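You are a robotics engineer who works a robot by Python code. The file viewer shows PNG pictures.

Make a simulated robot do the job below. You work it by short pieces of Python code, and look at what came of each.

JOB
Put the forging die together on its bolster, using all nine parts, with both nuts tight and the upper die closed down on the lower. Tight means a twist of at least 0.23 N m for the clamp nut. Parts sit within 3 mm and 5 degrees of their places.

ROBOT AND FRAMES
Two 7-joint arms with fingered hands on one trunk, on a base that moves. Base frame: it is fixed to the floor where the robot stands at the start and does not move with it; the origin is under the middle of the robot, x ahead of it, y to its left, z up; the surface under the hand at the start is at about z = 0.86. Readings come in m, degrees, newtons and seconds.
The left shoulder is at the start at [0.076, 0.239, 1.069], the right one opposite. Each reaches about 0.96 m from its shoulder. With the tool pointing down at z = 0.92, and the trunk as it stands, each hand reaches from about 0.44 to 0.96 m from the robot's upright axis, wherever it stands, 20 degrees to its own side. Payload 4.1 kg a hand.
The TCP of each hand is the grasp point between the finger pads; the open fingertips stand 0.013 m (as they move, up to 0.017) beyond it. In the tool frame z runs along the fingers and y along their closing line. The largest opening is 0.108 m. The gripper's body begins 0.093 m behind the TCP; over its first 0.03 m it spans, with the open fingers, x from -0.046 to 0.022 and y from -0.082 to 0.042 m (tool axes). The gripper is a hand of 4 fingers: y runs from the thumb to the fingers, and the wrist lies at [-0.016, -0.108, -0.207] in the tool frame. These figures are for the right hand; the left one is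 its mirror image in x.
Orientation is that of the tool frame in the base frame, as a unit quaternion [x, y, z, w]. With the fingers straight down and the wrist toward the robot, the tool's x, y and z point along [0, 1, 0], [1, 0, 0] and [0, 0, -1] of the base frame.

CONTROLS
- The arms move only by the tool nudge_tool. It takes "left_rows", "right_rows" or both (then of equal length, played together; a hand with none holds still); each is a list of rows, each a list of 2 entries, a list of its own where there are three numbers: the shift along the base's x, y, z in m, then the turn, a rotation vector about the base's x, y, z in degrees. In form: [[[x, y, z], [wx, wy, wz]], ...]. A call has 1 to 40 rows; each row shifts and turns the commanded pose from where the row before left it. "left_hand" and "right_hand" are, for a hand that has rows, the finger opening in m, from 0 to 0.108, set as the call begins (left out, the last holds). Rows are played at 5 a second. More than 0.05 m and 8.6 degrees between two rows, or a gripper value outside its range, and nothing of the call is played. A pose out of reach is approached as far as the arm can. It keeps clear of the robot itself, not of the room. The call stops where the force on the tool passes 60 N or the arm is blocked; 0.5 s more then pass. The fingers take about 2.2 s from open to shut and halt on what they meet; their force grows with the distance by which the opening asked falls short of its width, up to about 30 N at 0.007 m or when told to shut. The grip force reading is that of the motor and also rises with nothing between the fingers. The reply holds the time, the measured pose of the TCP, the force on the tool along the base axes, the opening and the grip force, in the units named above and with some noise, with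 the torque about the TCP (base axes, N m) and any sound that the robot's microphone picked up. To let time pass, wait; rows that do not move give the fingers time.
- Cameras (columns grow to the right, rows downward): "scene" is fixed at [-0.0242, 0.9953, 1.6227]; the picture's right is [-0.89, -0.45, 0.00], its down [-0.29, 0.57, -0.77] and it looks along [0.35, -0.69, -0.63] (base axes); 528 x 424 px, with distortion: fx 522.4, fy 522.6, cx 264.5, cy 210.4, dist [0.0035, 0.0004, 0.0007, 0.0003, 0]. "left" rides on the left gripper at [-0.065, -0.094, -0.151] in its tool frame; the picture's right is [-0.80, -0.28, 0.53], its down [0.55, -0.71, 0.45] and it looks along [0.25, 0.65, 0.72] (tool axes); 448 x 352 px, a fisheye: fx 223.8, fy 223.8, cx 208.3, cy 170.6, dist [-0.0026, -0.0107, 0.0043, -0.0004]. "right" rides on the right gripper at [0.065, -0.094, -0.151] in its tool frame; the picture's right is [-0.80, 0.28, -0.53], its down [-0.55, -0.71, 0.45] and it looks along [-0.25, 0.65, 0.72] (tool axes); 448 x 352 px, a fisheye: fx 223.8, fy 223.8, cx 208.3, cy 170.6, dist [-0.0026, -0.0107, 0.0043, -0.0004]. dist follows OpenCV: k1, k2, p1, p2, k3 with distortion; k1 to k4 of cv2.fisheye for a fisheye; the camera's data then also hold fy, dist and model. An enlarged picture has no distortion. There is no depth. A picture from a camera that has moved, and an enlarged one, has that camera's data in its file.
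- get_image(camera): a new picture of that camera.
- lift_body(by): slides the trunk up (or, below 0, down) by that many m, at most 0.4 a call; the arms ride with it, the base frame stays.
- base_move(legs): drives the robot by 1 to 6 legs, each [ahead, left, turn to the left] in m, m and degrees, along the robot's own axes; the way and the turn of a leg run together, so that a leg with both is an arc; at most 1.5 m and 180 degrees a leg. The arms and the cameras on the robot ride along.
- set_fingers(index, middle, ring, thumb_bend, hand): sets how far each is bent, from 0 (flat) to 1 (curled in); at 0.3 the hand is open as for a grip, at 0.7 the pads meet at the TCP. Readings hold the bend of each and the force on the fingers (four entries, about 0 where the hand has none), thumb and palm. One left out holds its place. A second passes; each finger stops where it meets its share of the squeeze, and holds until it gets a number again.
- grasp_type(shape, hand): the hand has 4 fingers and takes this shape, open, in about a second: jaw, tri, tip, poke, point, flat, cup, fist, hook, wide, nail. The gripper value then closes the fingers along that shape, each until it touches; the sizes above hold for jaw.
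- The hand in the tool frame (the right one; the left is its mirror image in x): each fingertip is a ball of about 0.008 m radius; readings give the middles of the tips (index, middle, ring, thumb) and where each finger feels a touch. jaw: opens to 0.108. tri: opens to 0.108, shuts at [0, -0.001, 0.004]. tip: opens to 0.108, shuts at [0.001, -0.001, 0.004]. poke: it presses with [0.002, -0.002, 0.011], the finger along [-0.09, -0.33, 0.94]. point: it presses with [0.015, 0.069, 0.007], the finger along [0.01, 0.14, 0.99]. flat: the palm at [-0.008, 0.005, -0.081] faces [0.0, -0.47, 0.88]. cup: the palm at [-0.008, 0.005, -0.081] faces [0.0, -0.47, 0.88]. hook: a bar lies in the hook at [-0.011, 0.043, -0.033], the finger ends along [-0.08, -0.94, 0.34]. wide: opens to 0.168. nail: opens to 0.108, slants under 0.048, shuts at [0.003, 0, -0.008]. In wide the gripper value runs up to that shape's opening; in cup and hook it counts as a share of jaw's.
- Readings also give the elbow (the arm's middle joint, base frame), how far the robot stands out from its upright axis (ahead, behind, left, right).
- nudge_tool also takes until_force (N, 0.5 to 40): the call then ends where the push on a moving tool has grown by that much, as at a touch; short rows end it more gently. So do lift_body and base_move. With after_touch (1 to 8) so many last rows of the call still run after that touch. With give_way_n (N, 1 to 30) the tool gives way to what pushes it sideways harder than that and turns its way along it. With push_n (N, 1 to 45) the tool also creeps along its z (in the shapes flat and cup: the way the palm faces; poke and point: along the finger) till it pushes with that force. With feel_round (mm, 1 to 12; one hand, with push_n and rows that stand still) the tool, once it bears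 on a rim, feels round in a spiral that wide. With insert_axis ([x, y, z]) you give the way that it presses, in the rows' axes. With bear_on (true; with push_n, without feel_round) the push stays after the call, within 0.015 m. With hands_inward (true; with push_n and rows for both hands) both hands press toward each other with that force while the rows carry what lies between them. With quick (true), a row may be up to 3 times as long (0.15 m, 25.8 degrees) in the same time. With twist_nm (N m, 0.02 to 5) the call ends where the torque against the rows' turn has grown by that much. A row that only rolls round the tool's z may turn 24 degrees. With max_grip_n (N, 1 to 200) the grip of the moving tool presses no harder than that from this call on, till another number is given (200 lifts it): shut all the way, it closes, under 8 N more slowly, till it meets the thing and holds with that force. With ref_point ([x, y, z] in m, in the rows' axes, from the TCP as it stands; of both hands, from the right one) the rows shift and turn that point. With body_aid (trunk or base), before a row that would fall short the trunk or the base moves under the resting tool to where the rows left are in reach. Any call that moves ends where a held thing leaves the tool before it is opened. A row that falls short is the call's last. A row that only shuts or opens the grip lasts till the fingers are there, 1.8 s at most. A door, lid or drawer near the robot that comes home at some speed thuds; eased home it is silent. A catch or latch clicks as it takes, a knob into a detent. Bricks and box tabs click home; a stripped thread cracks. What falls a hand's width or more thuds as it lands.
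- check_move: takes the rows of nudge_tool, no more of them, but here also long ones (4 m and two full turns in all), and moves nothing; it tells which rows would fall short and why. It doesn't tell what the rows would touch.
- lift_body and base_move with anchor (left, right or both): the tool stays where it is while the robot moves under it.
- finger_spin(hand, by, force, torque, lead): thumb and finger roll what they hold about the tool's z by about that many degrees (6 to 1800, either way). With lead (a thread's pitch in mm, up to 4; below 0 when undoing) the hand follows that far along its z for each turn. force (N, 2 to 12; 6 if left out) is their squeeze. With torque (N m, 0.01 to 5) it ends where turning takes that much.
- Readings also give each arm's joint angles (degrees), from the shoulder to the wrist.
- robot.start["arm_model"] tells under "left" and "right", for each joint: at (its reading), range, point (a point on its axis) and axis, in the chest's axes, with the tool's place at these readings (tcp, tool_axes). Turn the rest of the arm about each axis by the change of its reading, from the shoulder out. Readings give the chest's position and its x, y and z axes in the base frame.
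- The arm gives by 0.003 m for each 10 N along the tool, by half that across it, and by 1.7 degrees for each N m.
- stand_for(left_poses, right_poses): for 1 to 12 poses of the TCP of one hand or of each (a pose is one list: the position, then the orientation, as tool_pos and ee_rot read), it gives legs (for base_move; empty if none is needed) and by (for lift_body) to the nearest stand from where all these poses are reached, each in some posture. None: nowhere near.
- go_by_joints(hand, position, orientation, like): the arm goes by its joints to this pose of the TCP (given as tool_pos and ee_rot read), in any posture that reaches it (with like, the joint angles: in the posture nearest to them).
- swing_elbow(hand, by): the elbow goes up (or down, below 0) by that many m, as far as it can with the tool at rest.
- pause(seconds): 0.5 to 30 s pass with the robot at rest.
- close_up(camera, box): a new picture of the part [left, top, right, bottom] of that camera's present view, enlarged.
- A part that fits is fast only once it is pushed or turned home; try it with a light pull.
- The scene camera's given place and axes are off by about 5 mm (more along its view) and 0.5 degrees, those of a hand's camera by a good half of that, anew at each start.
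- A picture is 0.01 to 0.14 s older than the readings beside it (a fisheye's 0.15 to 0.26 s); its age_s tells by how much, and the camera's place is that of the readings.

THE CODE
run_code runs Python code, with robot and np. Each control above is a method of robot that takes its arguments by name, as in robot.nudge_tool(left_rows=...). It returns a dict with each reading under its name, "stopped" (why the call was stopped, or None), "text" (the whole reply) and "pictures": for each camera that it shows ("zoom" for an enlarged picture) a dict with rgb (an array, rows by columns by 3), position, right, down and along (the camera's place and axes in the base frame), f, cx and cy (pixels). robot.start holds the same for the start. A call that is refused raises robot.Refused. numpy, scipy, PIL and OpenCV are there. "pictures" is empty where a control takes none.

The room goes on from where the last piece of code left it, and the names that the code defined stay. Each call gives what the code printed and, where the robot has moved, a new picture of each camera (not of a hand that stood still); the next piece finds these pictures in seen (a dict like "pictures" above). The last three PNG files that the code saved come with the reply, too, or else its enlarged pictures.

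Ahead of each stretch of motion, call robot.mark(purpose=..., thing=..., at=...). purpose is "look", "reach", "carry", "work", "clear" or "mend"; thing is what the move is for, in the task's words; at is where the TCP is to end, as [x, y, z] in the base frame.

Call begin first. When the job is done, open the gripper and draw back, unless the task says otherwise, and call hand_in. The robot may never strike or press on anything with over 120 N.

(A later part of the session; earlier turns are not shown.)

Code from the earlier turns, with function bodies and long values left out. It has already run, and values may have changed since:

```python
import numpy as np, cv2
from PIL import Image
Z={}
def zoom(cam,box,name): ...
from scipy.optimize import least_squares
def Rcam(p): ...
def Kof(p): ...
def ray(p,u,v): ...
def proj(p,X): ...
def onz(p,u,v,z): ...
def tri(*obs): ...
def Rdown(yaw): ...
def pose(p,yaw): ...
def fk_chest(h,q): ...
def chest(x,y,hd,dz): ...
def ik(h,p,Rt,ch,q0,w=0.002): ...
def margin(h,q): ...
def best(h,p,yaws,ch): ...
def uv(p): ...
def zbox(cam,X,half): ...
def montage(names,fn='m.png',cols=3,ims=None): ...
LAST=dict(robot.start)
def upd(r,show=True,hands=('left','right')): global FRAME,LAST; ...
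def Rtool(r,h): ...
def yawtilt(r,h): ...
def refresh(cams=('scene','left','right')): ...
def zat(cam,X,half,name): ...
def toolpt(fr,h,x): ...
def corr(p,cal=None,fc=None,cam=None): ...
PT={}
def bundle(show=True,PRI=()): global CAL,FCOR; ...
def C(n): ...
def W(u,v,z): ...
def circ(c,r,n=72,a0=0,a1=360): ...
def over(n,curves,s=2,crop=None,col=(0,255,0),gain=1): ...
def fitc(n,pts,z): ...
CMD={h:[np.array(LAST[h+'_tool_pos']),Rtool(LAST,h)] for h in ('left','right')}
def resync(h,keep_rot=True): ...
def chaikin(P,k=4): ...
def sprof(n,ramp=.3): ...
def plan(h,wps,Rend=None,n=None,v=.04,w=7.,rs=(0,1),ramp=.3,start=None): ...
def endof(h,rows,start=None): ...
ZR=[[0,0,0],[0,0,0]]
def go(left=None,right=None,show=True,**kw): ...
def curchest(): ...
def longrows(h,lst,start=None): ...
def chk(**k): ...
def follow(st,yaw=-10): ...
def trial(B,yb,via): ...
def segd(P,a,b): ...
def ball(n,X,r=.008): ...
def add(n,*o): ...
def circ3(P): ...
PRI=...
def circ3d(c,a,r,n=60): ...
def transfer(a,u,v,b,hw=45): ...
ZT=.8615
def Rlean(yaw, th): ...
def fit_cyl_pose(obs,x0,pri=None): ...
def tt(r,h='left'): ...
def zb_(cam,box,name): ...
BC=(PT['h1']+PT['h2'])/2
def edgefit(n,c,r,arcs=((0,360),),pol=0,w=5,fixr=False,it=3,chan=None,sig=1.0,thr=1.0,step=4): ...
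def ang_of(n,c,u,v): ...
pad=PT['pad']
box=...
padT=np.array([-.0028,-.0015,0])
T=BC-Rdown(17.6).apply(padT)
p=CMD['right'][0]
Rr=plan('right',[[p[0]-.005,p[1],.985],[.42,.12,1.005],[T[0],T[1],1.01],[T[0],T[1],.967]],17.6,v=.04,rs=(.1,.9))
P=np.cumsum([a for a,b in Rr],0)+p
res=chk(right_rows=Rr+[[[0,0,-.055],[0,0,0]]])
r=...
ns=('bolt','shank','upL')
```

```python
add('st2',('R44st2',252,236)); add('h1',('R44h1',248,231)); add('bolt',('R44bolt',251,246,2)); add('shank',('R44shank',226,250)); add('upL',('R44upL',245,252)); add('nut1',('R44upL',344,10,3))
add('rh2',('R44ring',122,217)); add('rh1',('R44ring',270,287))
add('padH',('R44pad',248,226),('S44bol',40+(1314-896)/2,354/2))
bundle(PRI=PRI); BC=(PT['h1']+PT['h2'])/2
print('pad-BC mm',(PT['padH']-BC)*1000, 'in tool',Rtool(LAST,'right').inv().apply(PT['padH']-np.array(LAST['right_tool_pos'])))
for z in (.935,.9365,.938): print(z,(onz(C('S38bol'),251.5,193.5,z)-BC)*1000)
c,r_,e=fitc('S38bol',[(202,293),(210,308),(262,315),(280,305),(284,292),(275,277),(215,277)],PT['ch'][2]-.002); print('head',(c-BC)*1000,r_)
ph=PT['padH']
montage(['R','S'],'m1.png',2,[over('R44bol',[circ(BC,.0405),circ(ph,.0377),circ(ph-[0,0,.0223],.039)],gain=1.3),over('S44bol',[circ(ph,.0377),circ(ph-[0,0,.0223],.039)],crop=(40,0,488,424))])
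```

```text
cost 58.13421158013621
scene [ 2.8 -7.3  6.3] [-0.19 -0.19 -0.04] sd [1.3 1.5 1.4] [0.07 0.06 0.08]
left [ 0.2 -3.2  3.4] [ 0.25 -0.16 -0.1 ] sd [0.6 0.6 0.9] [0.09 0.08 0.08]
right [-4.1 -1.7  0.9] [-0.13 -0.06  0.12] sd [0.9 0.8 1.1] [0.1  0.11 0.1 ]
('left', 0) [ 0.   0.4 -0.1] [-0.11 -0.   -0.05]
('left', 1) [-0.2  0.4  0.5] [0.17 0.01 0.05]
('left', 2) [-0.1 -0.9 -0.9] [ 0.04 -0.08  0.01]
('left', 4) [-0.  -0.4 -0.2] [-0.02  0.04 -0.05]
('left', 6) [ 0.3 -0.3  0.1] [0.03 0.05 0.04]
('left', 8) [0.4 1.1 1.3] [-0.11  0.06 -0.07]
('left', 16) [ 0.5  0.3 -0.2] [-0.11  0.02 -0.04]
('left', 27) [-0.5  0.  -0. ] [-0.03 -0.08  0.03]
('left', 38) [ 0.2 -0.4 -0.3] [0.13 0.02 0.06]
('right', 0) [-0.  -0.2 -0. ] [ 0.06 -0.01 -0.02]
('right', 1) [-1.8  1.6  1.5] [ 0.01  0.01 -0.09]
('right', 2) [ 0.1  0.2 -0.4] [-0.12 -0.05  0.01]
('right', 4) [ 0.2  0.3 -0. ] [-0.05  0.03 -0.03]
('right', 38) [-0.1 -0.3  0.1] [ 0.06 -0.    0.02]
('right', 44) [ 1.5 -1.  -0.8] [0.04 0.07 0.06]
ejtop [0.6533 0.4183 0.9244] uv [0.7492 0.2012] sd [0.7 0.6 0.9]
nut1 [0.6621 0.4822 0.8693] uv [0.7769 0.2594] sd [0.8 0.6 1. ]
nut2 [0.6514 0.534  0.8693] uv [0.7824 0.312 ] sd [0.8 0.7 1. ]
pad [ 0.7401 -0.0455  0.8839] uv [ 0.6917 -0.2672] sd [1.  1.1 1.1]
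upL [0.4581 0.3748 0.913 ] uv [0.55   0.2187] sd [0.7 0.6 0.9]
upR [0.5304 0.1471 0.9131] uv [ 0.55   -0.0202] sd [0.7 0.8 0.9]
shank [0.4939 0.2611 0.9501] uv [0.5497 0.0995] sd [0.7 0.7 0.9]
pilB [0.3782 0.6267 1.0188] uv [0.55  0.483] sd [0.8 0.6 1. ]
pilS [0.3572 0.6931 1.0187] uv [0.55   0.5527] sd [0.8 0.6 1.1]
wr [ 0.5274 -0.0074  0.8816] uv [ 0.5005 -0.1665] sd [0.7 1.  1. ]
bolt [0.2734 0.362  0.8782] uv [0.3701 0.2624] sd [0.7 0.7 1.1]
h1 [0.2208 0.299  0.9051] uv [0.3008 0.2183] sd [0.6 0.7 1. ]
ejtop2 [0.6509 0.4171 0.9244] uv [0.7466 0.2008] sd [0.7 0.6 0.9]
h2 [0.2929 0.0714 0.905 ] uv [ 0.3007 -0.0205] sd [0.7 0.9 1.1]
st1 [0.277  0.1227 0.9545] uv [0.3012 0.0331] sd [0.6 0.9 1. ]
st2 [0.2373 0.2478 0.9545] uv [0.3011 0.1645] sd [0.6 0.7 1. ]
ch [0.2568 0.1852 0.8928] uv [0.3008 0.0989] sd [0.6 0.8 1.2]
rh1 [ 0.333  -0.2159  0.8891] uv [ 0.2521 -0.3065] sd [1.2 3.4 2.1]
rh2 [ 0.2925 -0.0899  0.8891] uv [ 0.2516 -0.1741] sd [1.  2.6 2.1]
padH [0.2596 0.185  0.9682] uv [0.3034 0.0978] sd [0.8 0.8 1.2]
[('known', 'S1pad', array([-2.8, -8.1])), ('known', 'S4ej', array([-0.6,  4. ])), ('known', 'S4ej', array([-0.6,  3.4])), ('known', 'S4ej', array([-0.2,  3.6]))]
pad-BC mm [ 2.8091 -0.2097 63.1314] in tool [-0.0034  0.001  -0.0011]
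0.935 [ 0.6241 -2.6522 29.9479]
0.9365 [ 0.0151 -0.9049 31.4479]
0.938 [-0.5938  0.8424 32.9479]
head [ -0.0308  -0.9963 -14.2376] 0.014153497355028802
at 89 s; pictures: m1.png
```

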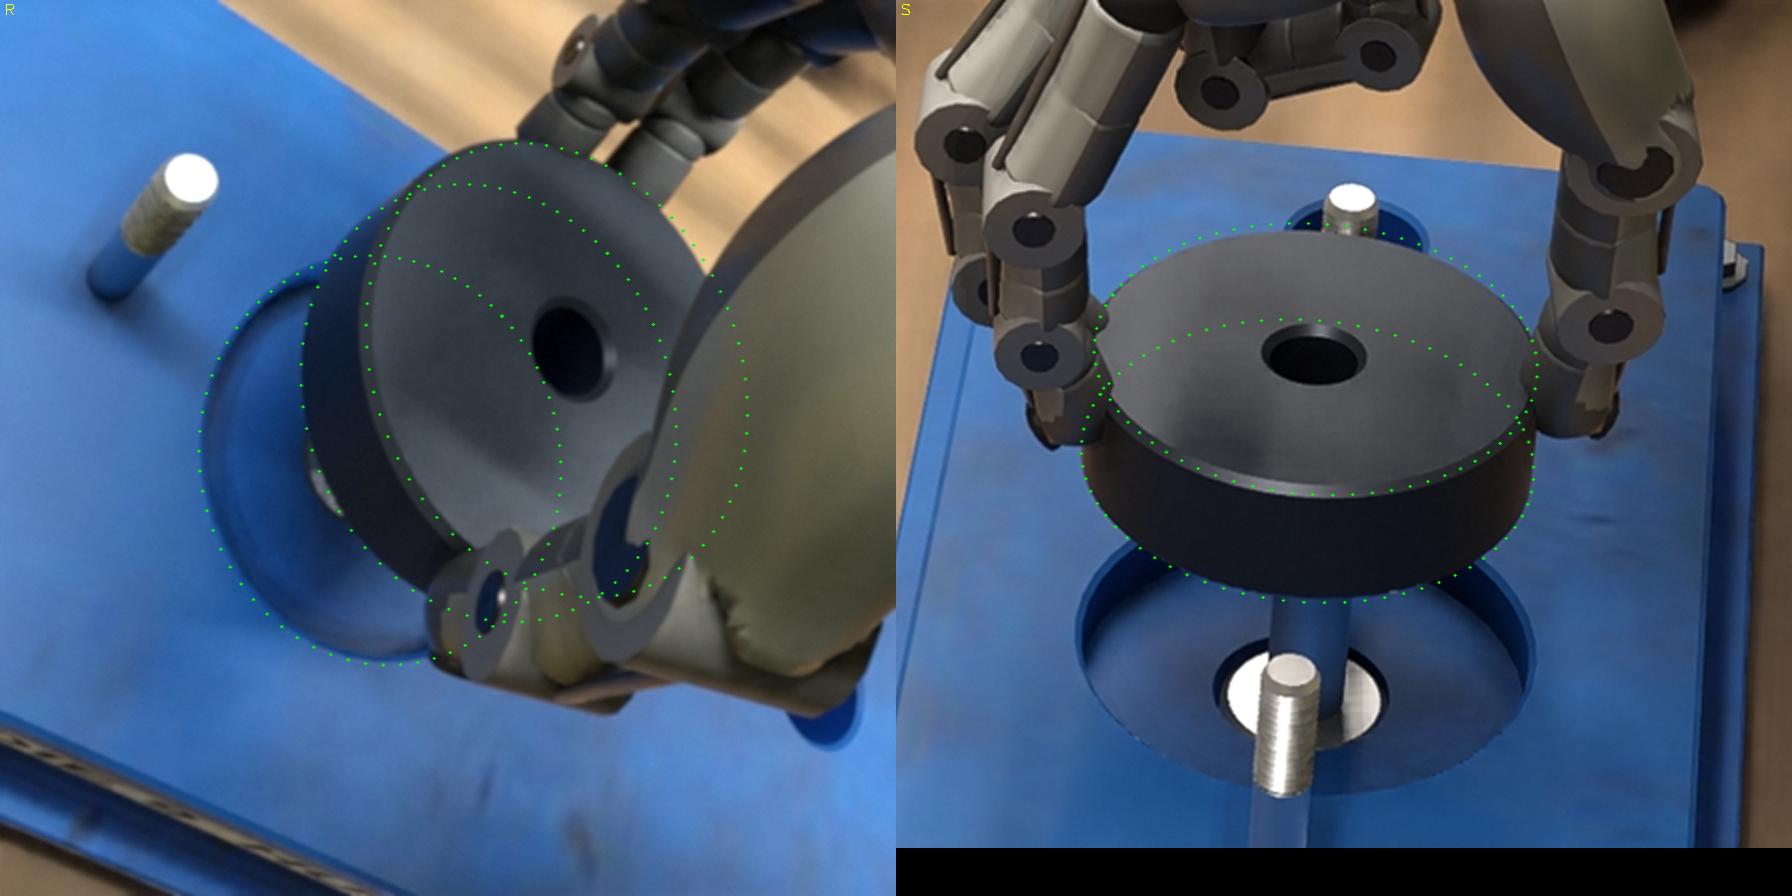

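```python
p=CMD['right'][0]+[-.0027,-.0006,0]
Rr=[[[-.0018,-.0004,-.0015],[0,0,0]],[[-.0009,-.0002,-.0025],[0,0,0]]]+[[[0,0,-.005],[0,0,0]]]*10
r=go(None,Rr,until_force=6); tt(r,'right')
r=upd(robot.pause(seconds=.5),hands=('right',)); tt(r,'right')
refresh(); zat('right',BC+[0,0,.01],75,'R46bol'); zat('scene',BC+[0,0,.02],44,'S46bol')
montage(['R','S'],'m1.png',2,[over('R46bol',[],gain=1.3),over('S46bol',[],crop=(40,0,488,424))])
```

```text
t 92.2 stopped: stopped in row 12 (right hand): the force on the tool changed by as much as was asked; the commanded pose now lies on the row's line, as far along as the tool got frame 45
   ["right joints allow a turn about the tool's z of: [290.0, -60.0]", "stopped in row 12 (right hand): the force on the tool changed by as much as was asked; the commanded pose now lies on the row's line, as far along as the tool got"]
  right [0.2558 0.1877 0.9158] yaw/tilt [17.57  0.3  -0.36] F [0.4, 0.6, -7.2] M [0.03, -0.02, -0.02] open 0.0595 grip 30.2 ff [15.0, 15.5, 0.0, 0.0, 28.3, 0.0]
   cmd [0.2553 0.1879 0.913 ] meas-cmd mm [ 0.5 -0.2  2.8] rot [-0.36 -0.3  -0.03] elbow [0.3307, -0.1313, 1.1809] q [95.3, 46.3, -71.0, 133.2, -113.1, 94.1, -78.3]
   tips [[0.0113, 0.0386, 0.0046], [-0.0088, 0.0419, 0.0053], [-0.0274, -0.004, -0.0712], [-0.0051, -0.0429, 0.003]] touch [[0.0091, 0.0346, 0.0038], [-0.0093, 0.0374, 0.0049], None, [-0.0053, -0.0379, 0.0033]] meanF None
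t 92.8 stopped: None frame 46
  right [0.2559 0.1877 0.9158] yaw/tilt [17.41  0.37 -0.27] F [-0.8, 0.0, -6.2] M [-0.01, -0.06, -0.03] open 0.0598 grip 30.3 ff [14.9, 15.7, 0.0, 0.0, 28.7, 0.0]
   tips [[0.0113, 0.0386, 0.0046], [-0.0088, 0.0419, 0.0053], [-0.0274, -0.004, -0.0712], [-0.0049, -0.0442, 0.0033]] touch [[0.0095, 0.0352, 0.0044], [-0.0086, 0.0364, 0.0053], None, [-0.0051, -0.0373, 0.0034]] meanF [-0.57, 0.11, -6.7]
at 93 s; pictures: scene, right, m1.png
```

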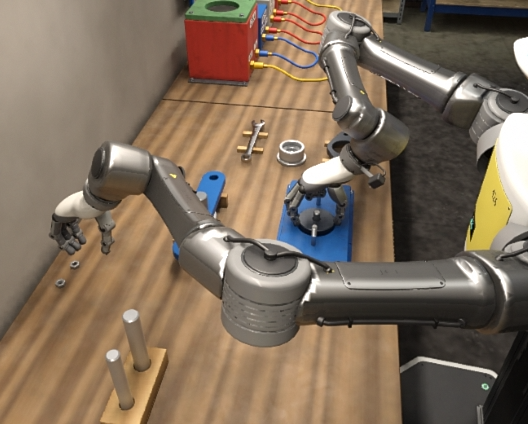

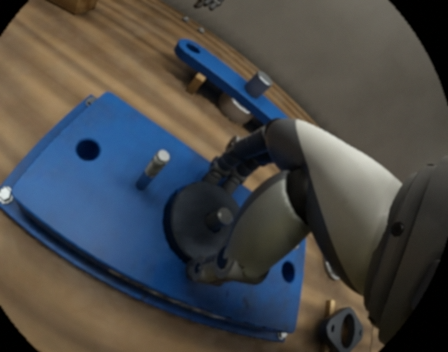

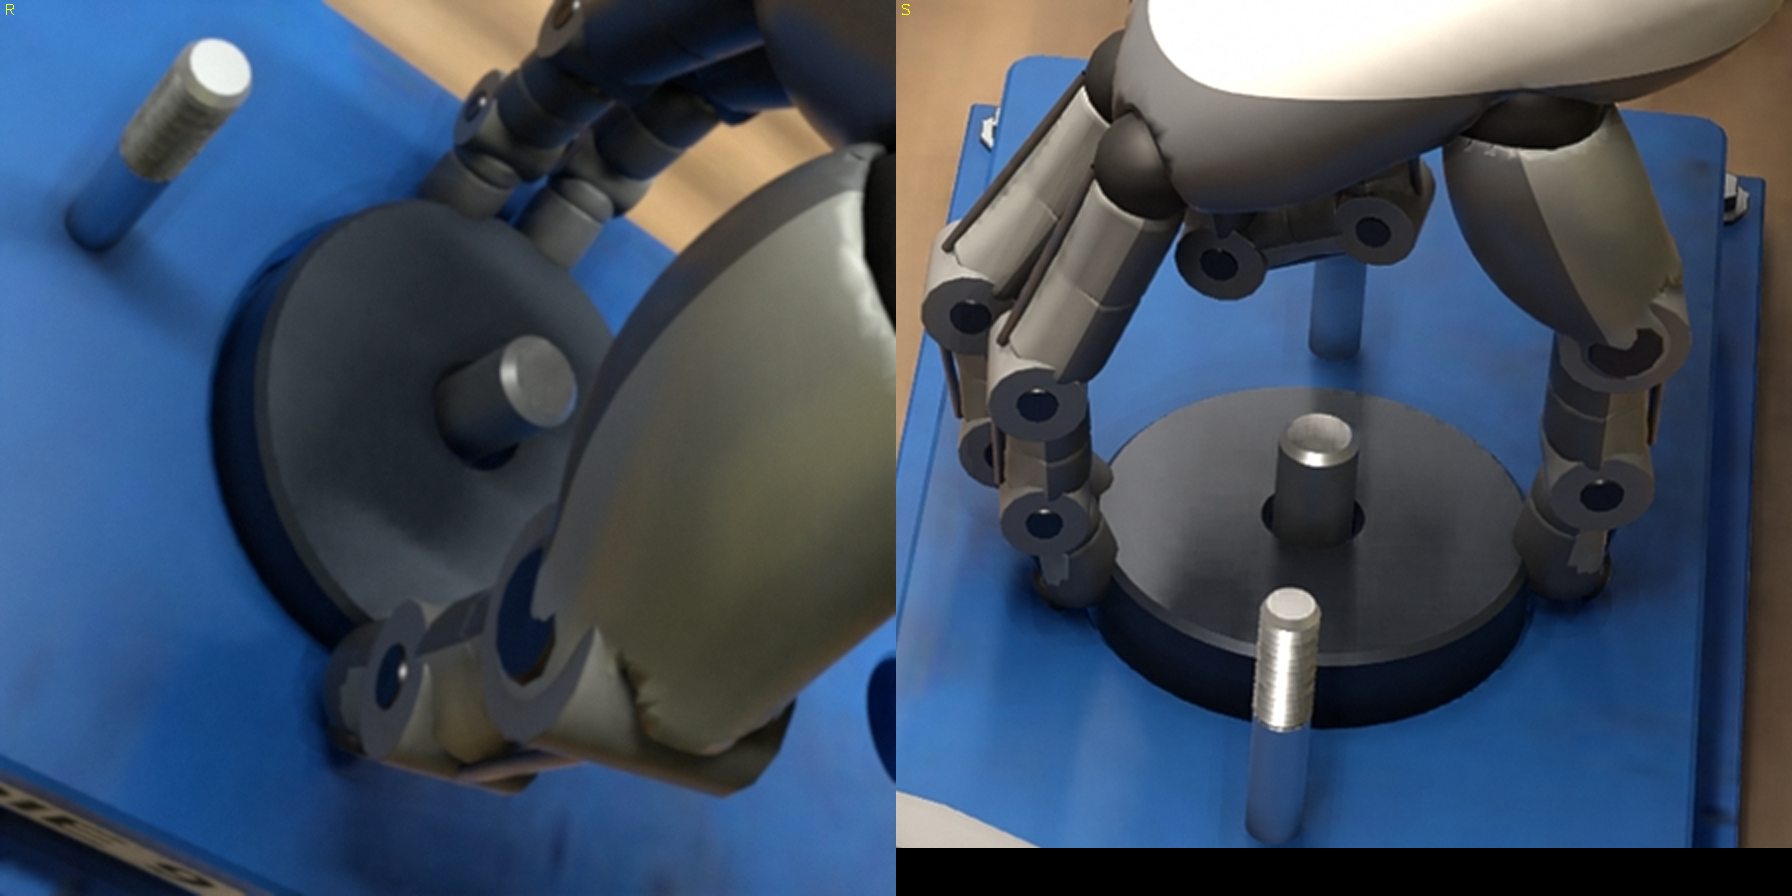

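```python
def fit_round(obs,x0,rings):
    # x0: dict of params; rings: name->(zkey,rkey); obs: (img,ring,[(u,v)..])
    keys=list(x0); Cs={o[0]:C(o[0]) for o in obs}
    def f(x):
        d=dict(zip(keys,x)); res=[]
        for n,rg,pts in obs:
            z,r=rings[rg](d)
            for u,v in pts:
                P=onz(Cs[n],u,v,z); dd=P[:2]-[d['x'],d['y']]; Q=np.r_[np.array([d['x'],d['y']])+dd/np.linalg.norm(dd)*r,z]
                t=np.array([-dd[1],dd[0],0])/np.linalg.norm(dd); q=proj(Cs[n],Q); tq=proj(Cs[n],Q+1e-4*t)-q; tq/=np.linalg.norm(tq); e=q-[u,v]; res.append(tq[0]*e[1]-tq[1]*e[0])
        return np.array(res)
    s=least_squares(f,[x0[k] for k in keys],x_scale=.001,loss='soft_l1'); return dict(zip(keys,s.x.round(4))),s.fun.round(1)
obs=[('S1die','in',[(204,181),(322,183),(262,153),(262,215)]),('S1die','fl',[(172,255),(349,258),(260,309)]),
     ('R44die','fl',[(80,185),(110,290),(185,345)]),('R44die','in',[(199,190),(225,260),(268,299)])]
d,res=fit_round(obs,dict(x=.43,y=-.065,zt=.90,ri=.026,rf=.04),{'in':lambda d:(d['zt'],d['ri']),'fl':lambda d:(ZT+.0012,d['rf'])}); print(d,res)
D=np.array([d['x'],d['y'],0])
cur=[circ(D+[0,0,d['zt']],d['ri'],40),circ(D+[0,0,d['zt']-.0012],.0335,40),circ(D+[0,0,ZT+.0012],d['rf'],40),circ(D+[0,0,ZT+.007],d['rf'],40)]
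montage(list('abc'),'m1.png',2,[over('S1die',cur,crop=(40,0,488,424)),over('R44die',cur),over('L8die',cur)])
```

```text
{'x': np.float64(0.4303), 'y': np.float64(-0.0756), 'zt': np.float64(0.9014), 'ri': np.float64(0.0254), 'rf': np.float64(0.039)} [-0.4  0.  -0.4  1.6  0.4 -0.2  1.2  0.1 -1.1 -0.1 -1.8 -0.2  0.8]
at 93 s; pictures: m1.png
```

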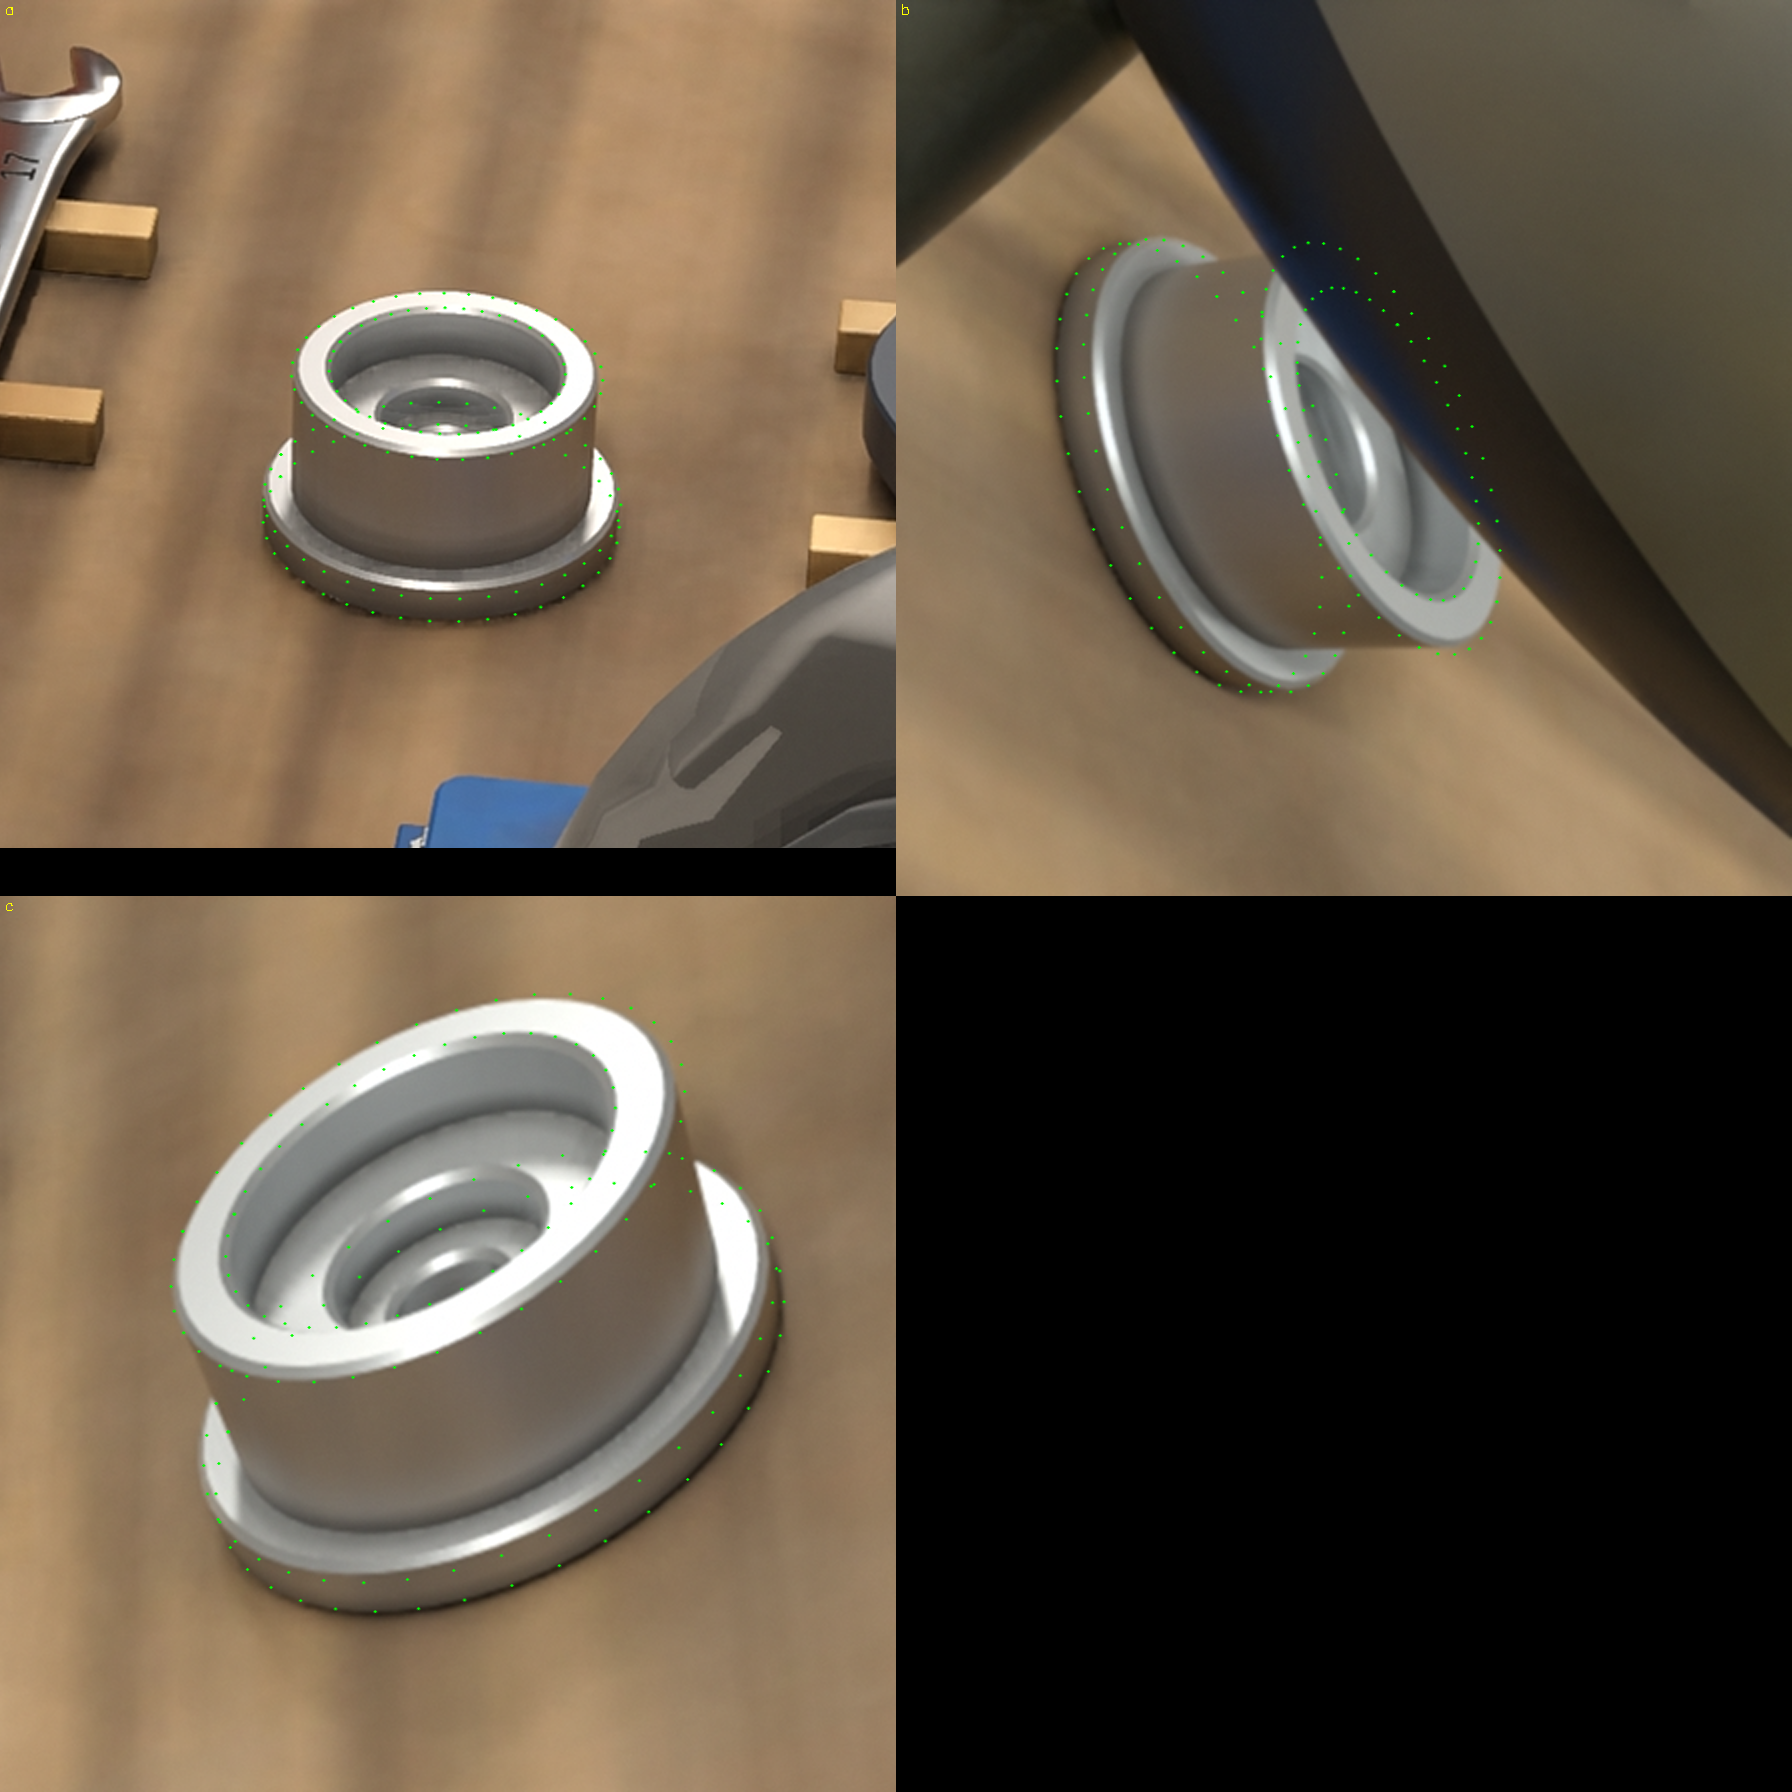

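```python
CMD['right'][1]=Rdown(17.6); p=CMD['right'][0]
die=np.array([.4303,-.0756,.9014]); G=np.array([die[0],die[1],.890])-Rdown(17.6).apply([-.002,-.001,0])
Rr=plan('right',[[p[0],p[1],1.0],[.35,.06,1.0],[G[0],G[1],.99],G],v=.04)
P=np.cumsum([a for a,b in Rr],0)+p; print(np.array([uv(x) for x in P]))
res=chk(right_rows=Rr); print(len(Rr),res)
if res==['every row is in reach']:
    robot.mark(purpose='clear',thing='pad (black backing disc)',at=[float(p[0]),float(p[1]),.99])
    r=go(None,[ZR],right_hand=.094)
    robot.mark(purpose='reach',thing='lower die',at=[float(x) for x in G])
    r=go(None,Rr+[ZR]); tt(r,'right')
    refresh(); zat('right',die,70,'R48die'); zat('scene',die,44,'S48die'); zat('scene',BC+[0,0,.02],44,'S48bol')
    montage(['R','S'],'m1.png',2,[over('R48die',[circ(die,.0254,40)]),over('S48die',[circ(die,.0254,40)],crop=(40,0,488,424))])
    Image.fromarray(over('S48bol',[circ([BC[0],BC[1],.9163],.0368,40),circ([BC[0],BC[1],.937],.0058,16)])).save('m2.png')
```

```text
[[ 0.3006  0.1016  0.9225]
 [ 0.3006  0.1016  0.9419]
 [ 0.3018  0.098   0.9711]
 [ 0.3104  0.0729  0.9939]
 [ 0.3226  0.0368  0.9998]
 [ 0.3349  0.0001  0.9998]
 [ 0.3464 -0.0368  0.9991]
 [ 0.357  -0.074   0.9978]
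 [ 0.3668 -0.1113  0.9958]
 [ 0.3759 -0.1487  0.9919]
 [ 0.3842 -0.1832  0.9773]
 [ 0.3879 -0.1986  0.9456]
 [ 0.3883 -0.2002  0.9161]
 [ 0.3883 -0.2002  0.8967]
 [ 0.3883 -0.2002  0.89  ]]
15 ['every row is in reach']
t 94.5 stopped: None frame 47
   ["right joints allow a turn about the tool's z of: [290.0, -60.0]"]
  right [0.2536 0.187  0.917 ] yaw/tilt [17.57  0.3  -0.36] F [-1.0, -0.1, -0.4] M [0.03, 0.0, -0.04] open 0.0945 grip 0.1 ff [0.0, 0.0, 0.0, 0.1, 0.1, 0.1]
   cmd [0.2558 0.1877 0.9158] meas-cmd mm [-2.2 -0.7  1.2] rot [-0.36 -0.3  -0.03] elbow [0.3307, -0.1313, 1.1809] q [95.2, 46.4, -71.0, 133.2, -113.0, 94.0, -78.3]
t 98.0 stopped: None frame 48
   ["right joints allow a turn about the tool's z of: [330.0, -20.0]"]
  right [ 0.4306 -0.0765  0.8915] yaw/tilt [17.73  0.05 -0.32] F [-0.5, 0.0, -0.2] M [0.01, -0.02, 0.02] open 0.0931 grip 0.1 ff [0.1, 0.0, 0.1, 0.0, 0.1, 0.0]
   cmd [ 0.4306 -0.0734  0.89  ] meas-cmd mm [-0.  -3.1  1.5] rot [-0.32 -0.05  0.13] elbow [0.1529, -0.4, 1.1631] q [68.4, 93.0, -66.3, 117.6, -106.0, 54.9, -135.0]
   tips [[0.0089, 0.055, 0.004], [-0.0092, 0.0539, 0.0037], [-0.0266, -0.0082, -0.06], [-0.0062, -0.0541, 0.0021]] touch None meanF None
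at 98 s; pictures: scene, right, m1.png, m2.png
```

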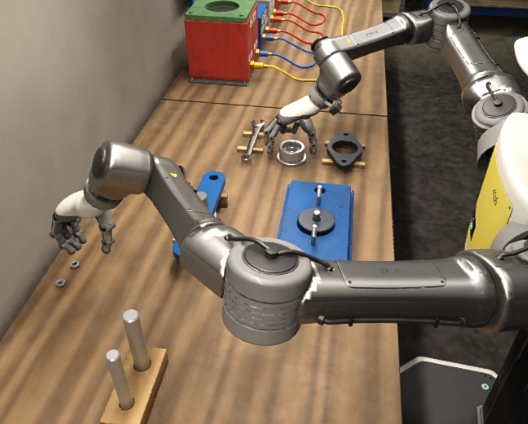

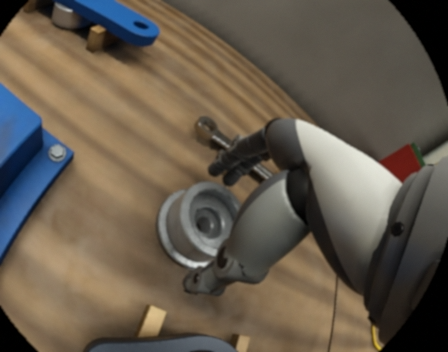

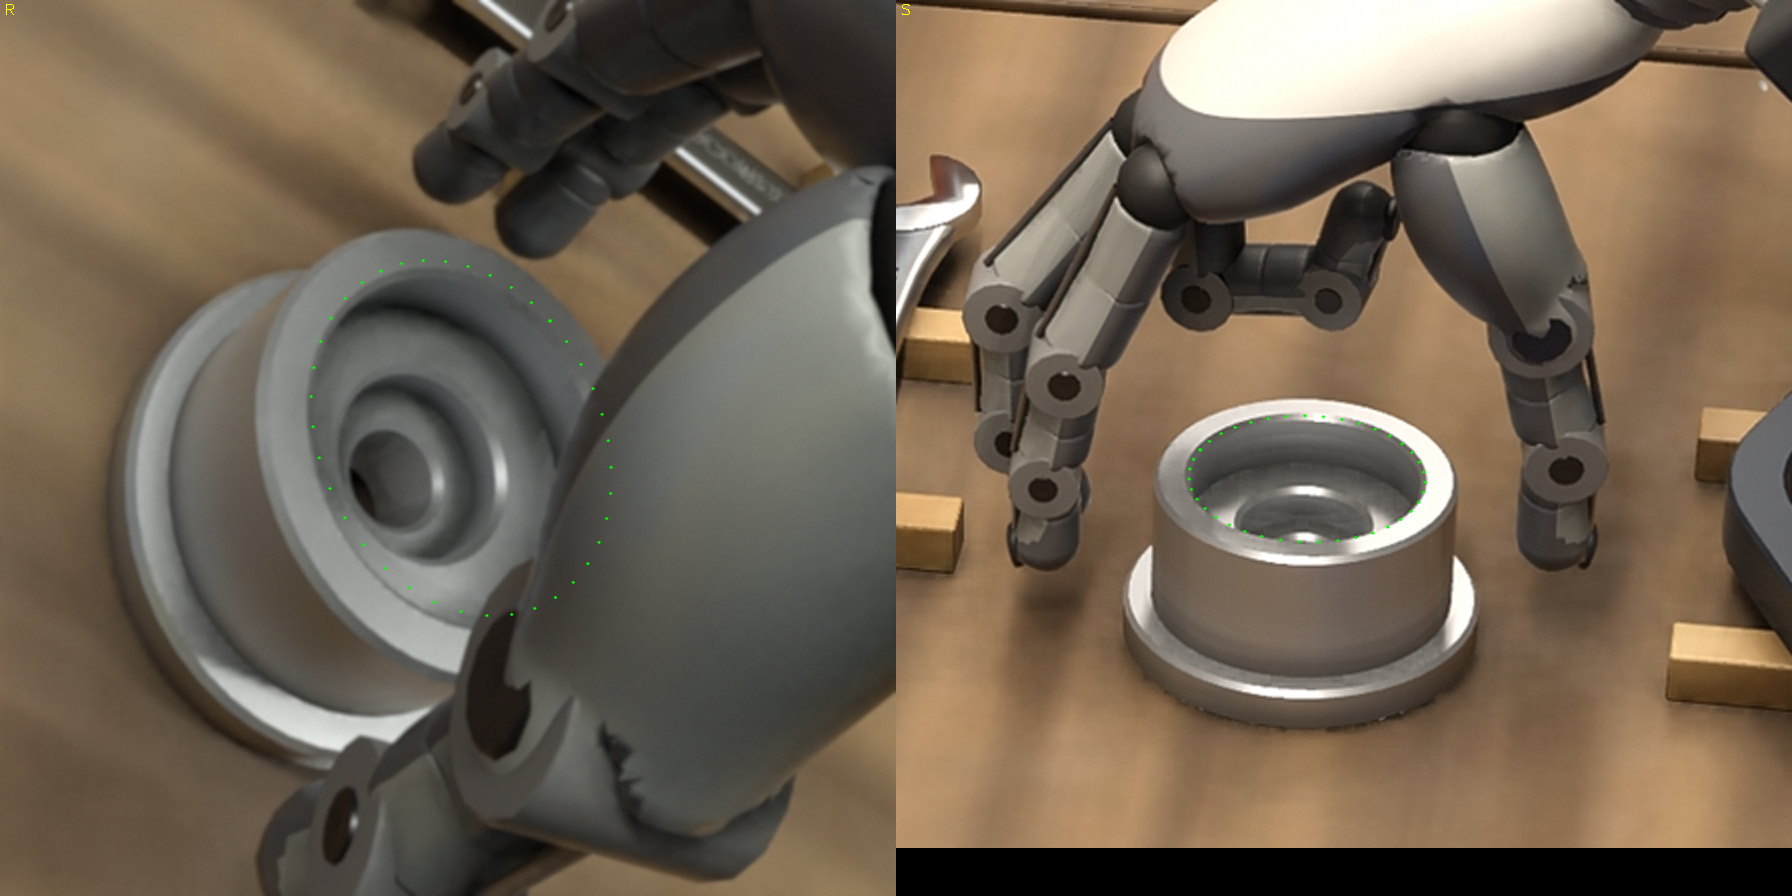

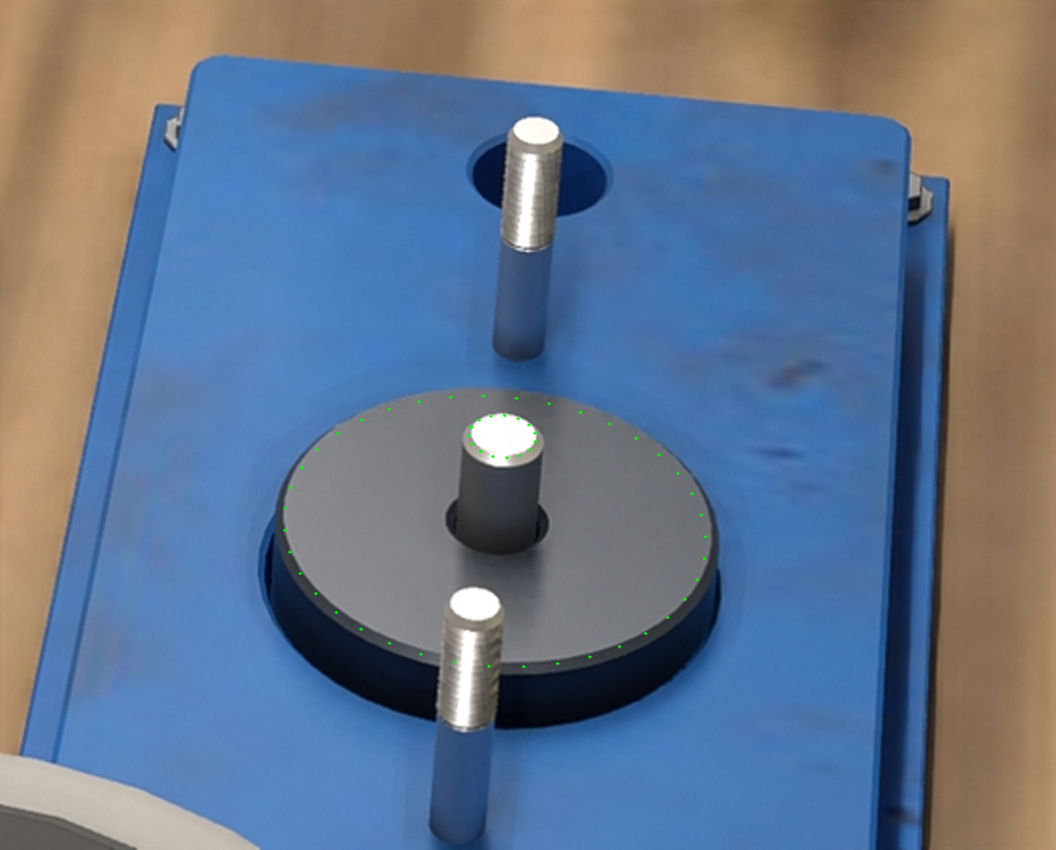

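```python
r=go(None,[ZR],right_hand=0); tt(r,'right')
refresh(); dbox=zbox('right',die,70); zb_('right',dbox,'R49die'); zat('right',PT['rh2'],40,'R49ring'); zat('right',PT['wr'],24,'R49wr'); zat('right',PT['upR'],24,'R49upR')
tc_,rr=circ3([t for t in r['right_touch'] if t]); print(tc_,rr)
if r['right_grasp_force']>25 and .03<rr<.036:
    p=CMD['right'][0]; T=BC-Rdown(17.6).apply([-.002,-.001,0])+[-.0015,-.0003,0]
    Rr=plan('right',[[p[0],p[1],1.005],[.35,.07,1.015],[T[0],T[1],1.015],[T[0],T[1],.974]],v=.036)
    P=np.cumsum([a for a,b in Rr],0)+p; print(np.array([uv(x) for x in P])[-9:])
    res=chk(right_rows=Rr); print(len(Rr),res)
    if res==['every row is in reach']:
        robot.mark(purpose='carry',thing='lower die',at=[float(T[0]),float(T[1]),.946])
        r=go(None,Rr+[ZR,ZR]); tt(r,'right')
        refresh(); zb_('right',dbox,'R50die'); zat('right',BC+[0,0,.045],75,'R50bol'); zat('scene',BC+[0,0,.045],44,'S50bol')
        for n in ('st2','h1','bolt','shank','upL'): zat('right',PT[n],24,'R50'+n)
        montage(['R','S'],'m1.png',2,[over('R50bol',[]),over('S50bol',[],crop=(40,0,488,424))])
        ns=('st2','h1','bolt','shank','upL'); montage(ns+('a','b'),'m2.png',4,[over('R50'+n,[PT[n]],s=1) for n in ns]+[Z['R49die']['rgb'],Z['R50die']['rgb']])
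```

```text
t 101.2 stopped: None frame 49
   ["right joints allow a turn about the tool's z of: [330.0, -20.0]"]
  right [ 0.4293 -0.0738  0.8897] yaw/tilt [17.73 -0.04 -0.25] F [1.0, -0.9, -3.1] M [0.03, 0.0, 0.01] open 0.0498 grip 30.2 ff [15.0, 14.2, 0.1, 0.0, 29.2, 0.0]
   cmd [ 0.4306 -0.0734  0.89  ] meas-cmd mm [-1.3 -0.4 -0.3] rot [-0.25  0.04  0.13] elbow [0.1568, -0.4, 1.1597] q [68.4, 92.8, -66.3, 117.7, -106.2, 55.1, -134.6]
   tips [[0.0103, 0.0332, 0.0042], [-0.0094, 0.0339, 0.0037], [-0.0271, -0.0044, -0.0711], [-0.0044, -0.0392, 0.0026]] touch [[0.009, 0.0289, 0.0025], [-0.0078, 0.0299, 0.0028], None, [-0.0044, -0.0336, 0.0007]] meanF [0.59, -0.11, -0.37]
[-0.0012 -0.0016] 0.03216511405247696
[[ 0.3619 -0.0774  1.0123]
 [ 0.3529 -0.0442  1.0137]
 [ 0.3427 -0.0113  1.0146]
 [ 0.3312  0.0212  1.015 ]
 [ 0.3189  0.0532  1.0144]
 [ 0.3076  0.0822  1.0103]
 [ 0.3007  0.0999  0.9957]
 [ 0.3003  0.101   0.9796]
 [ 0.3003  0.101   0.974 ]]
16 ['every row is in reach']
t 106.1 stopped: None frame 50
   ["right joints allow a turn about the tool's z of: [310.0, -60.0]"]
  right [0.2549 0.1872 0.9754] yaw/tilt [17.73  0.05 -0.32] F [0.8, 0.3, -7.5] M [0.01, -0.02, -0.01] open 0.0487 grip 29.6 ff [15.9, 15.7, 0.1, 0.1, 29.2, 0.1]
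   cmd [0.2557 0.1871 0.974 ] meas-cmd mm [-0.8  0.1  1.4] rot [-0.32 -0.05  0.13] elbow [0.3167, -0.1493, 1.2148] q [100.3, 49.6, -66.2, 130.5, -104.3, 94.5, -82.8]
   tips [[0.0103, 0.0332, 0.0042], [-0.0091, 0.0346, 0.0043], [-0.0271, -0.0037, -0.071], [-0.0044, -0.0392, 0.0026]] touch [[0.0095, 0.0288, 0.0026], [-0.0086, 0.0304, 0.0031], None, [-0.0039, -0.0335, 0.0017]] meanF [-0.12, 0.0, -8.98]
at 106 s; pictures: scene, right, m1.png, m2.png
```

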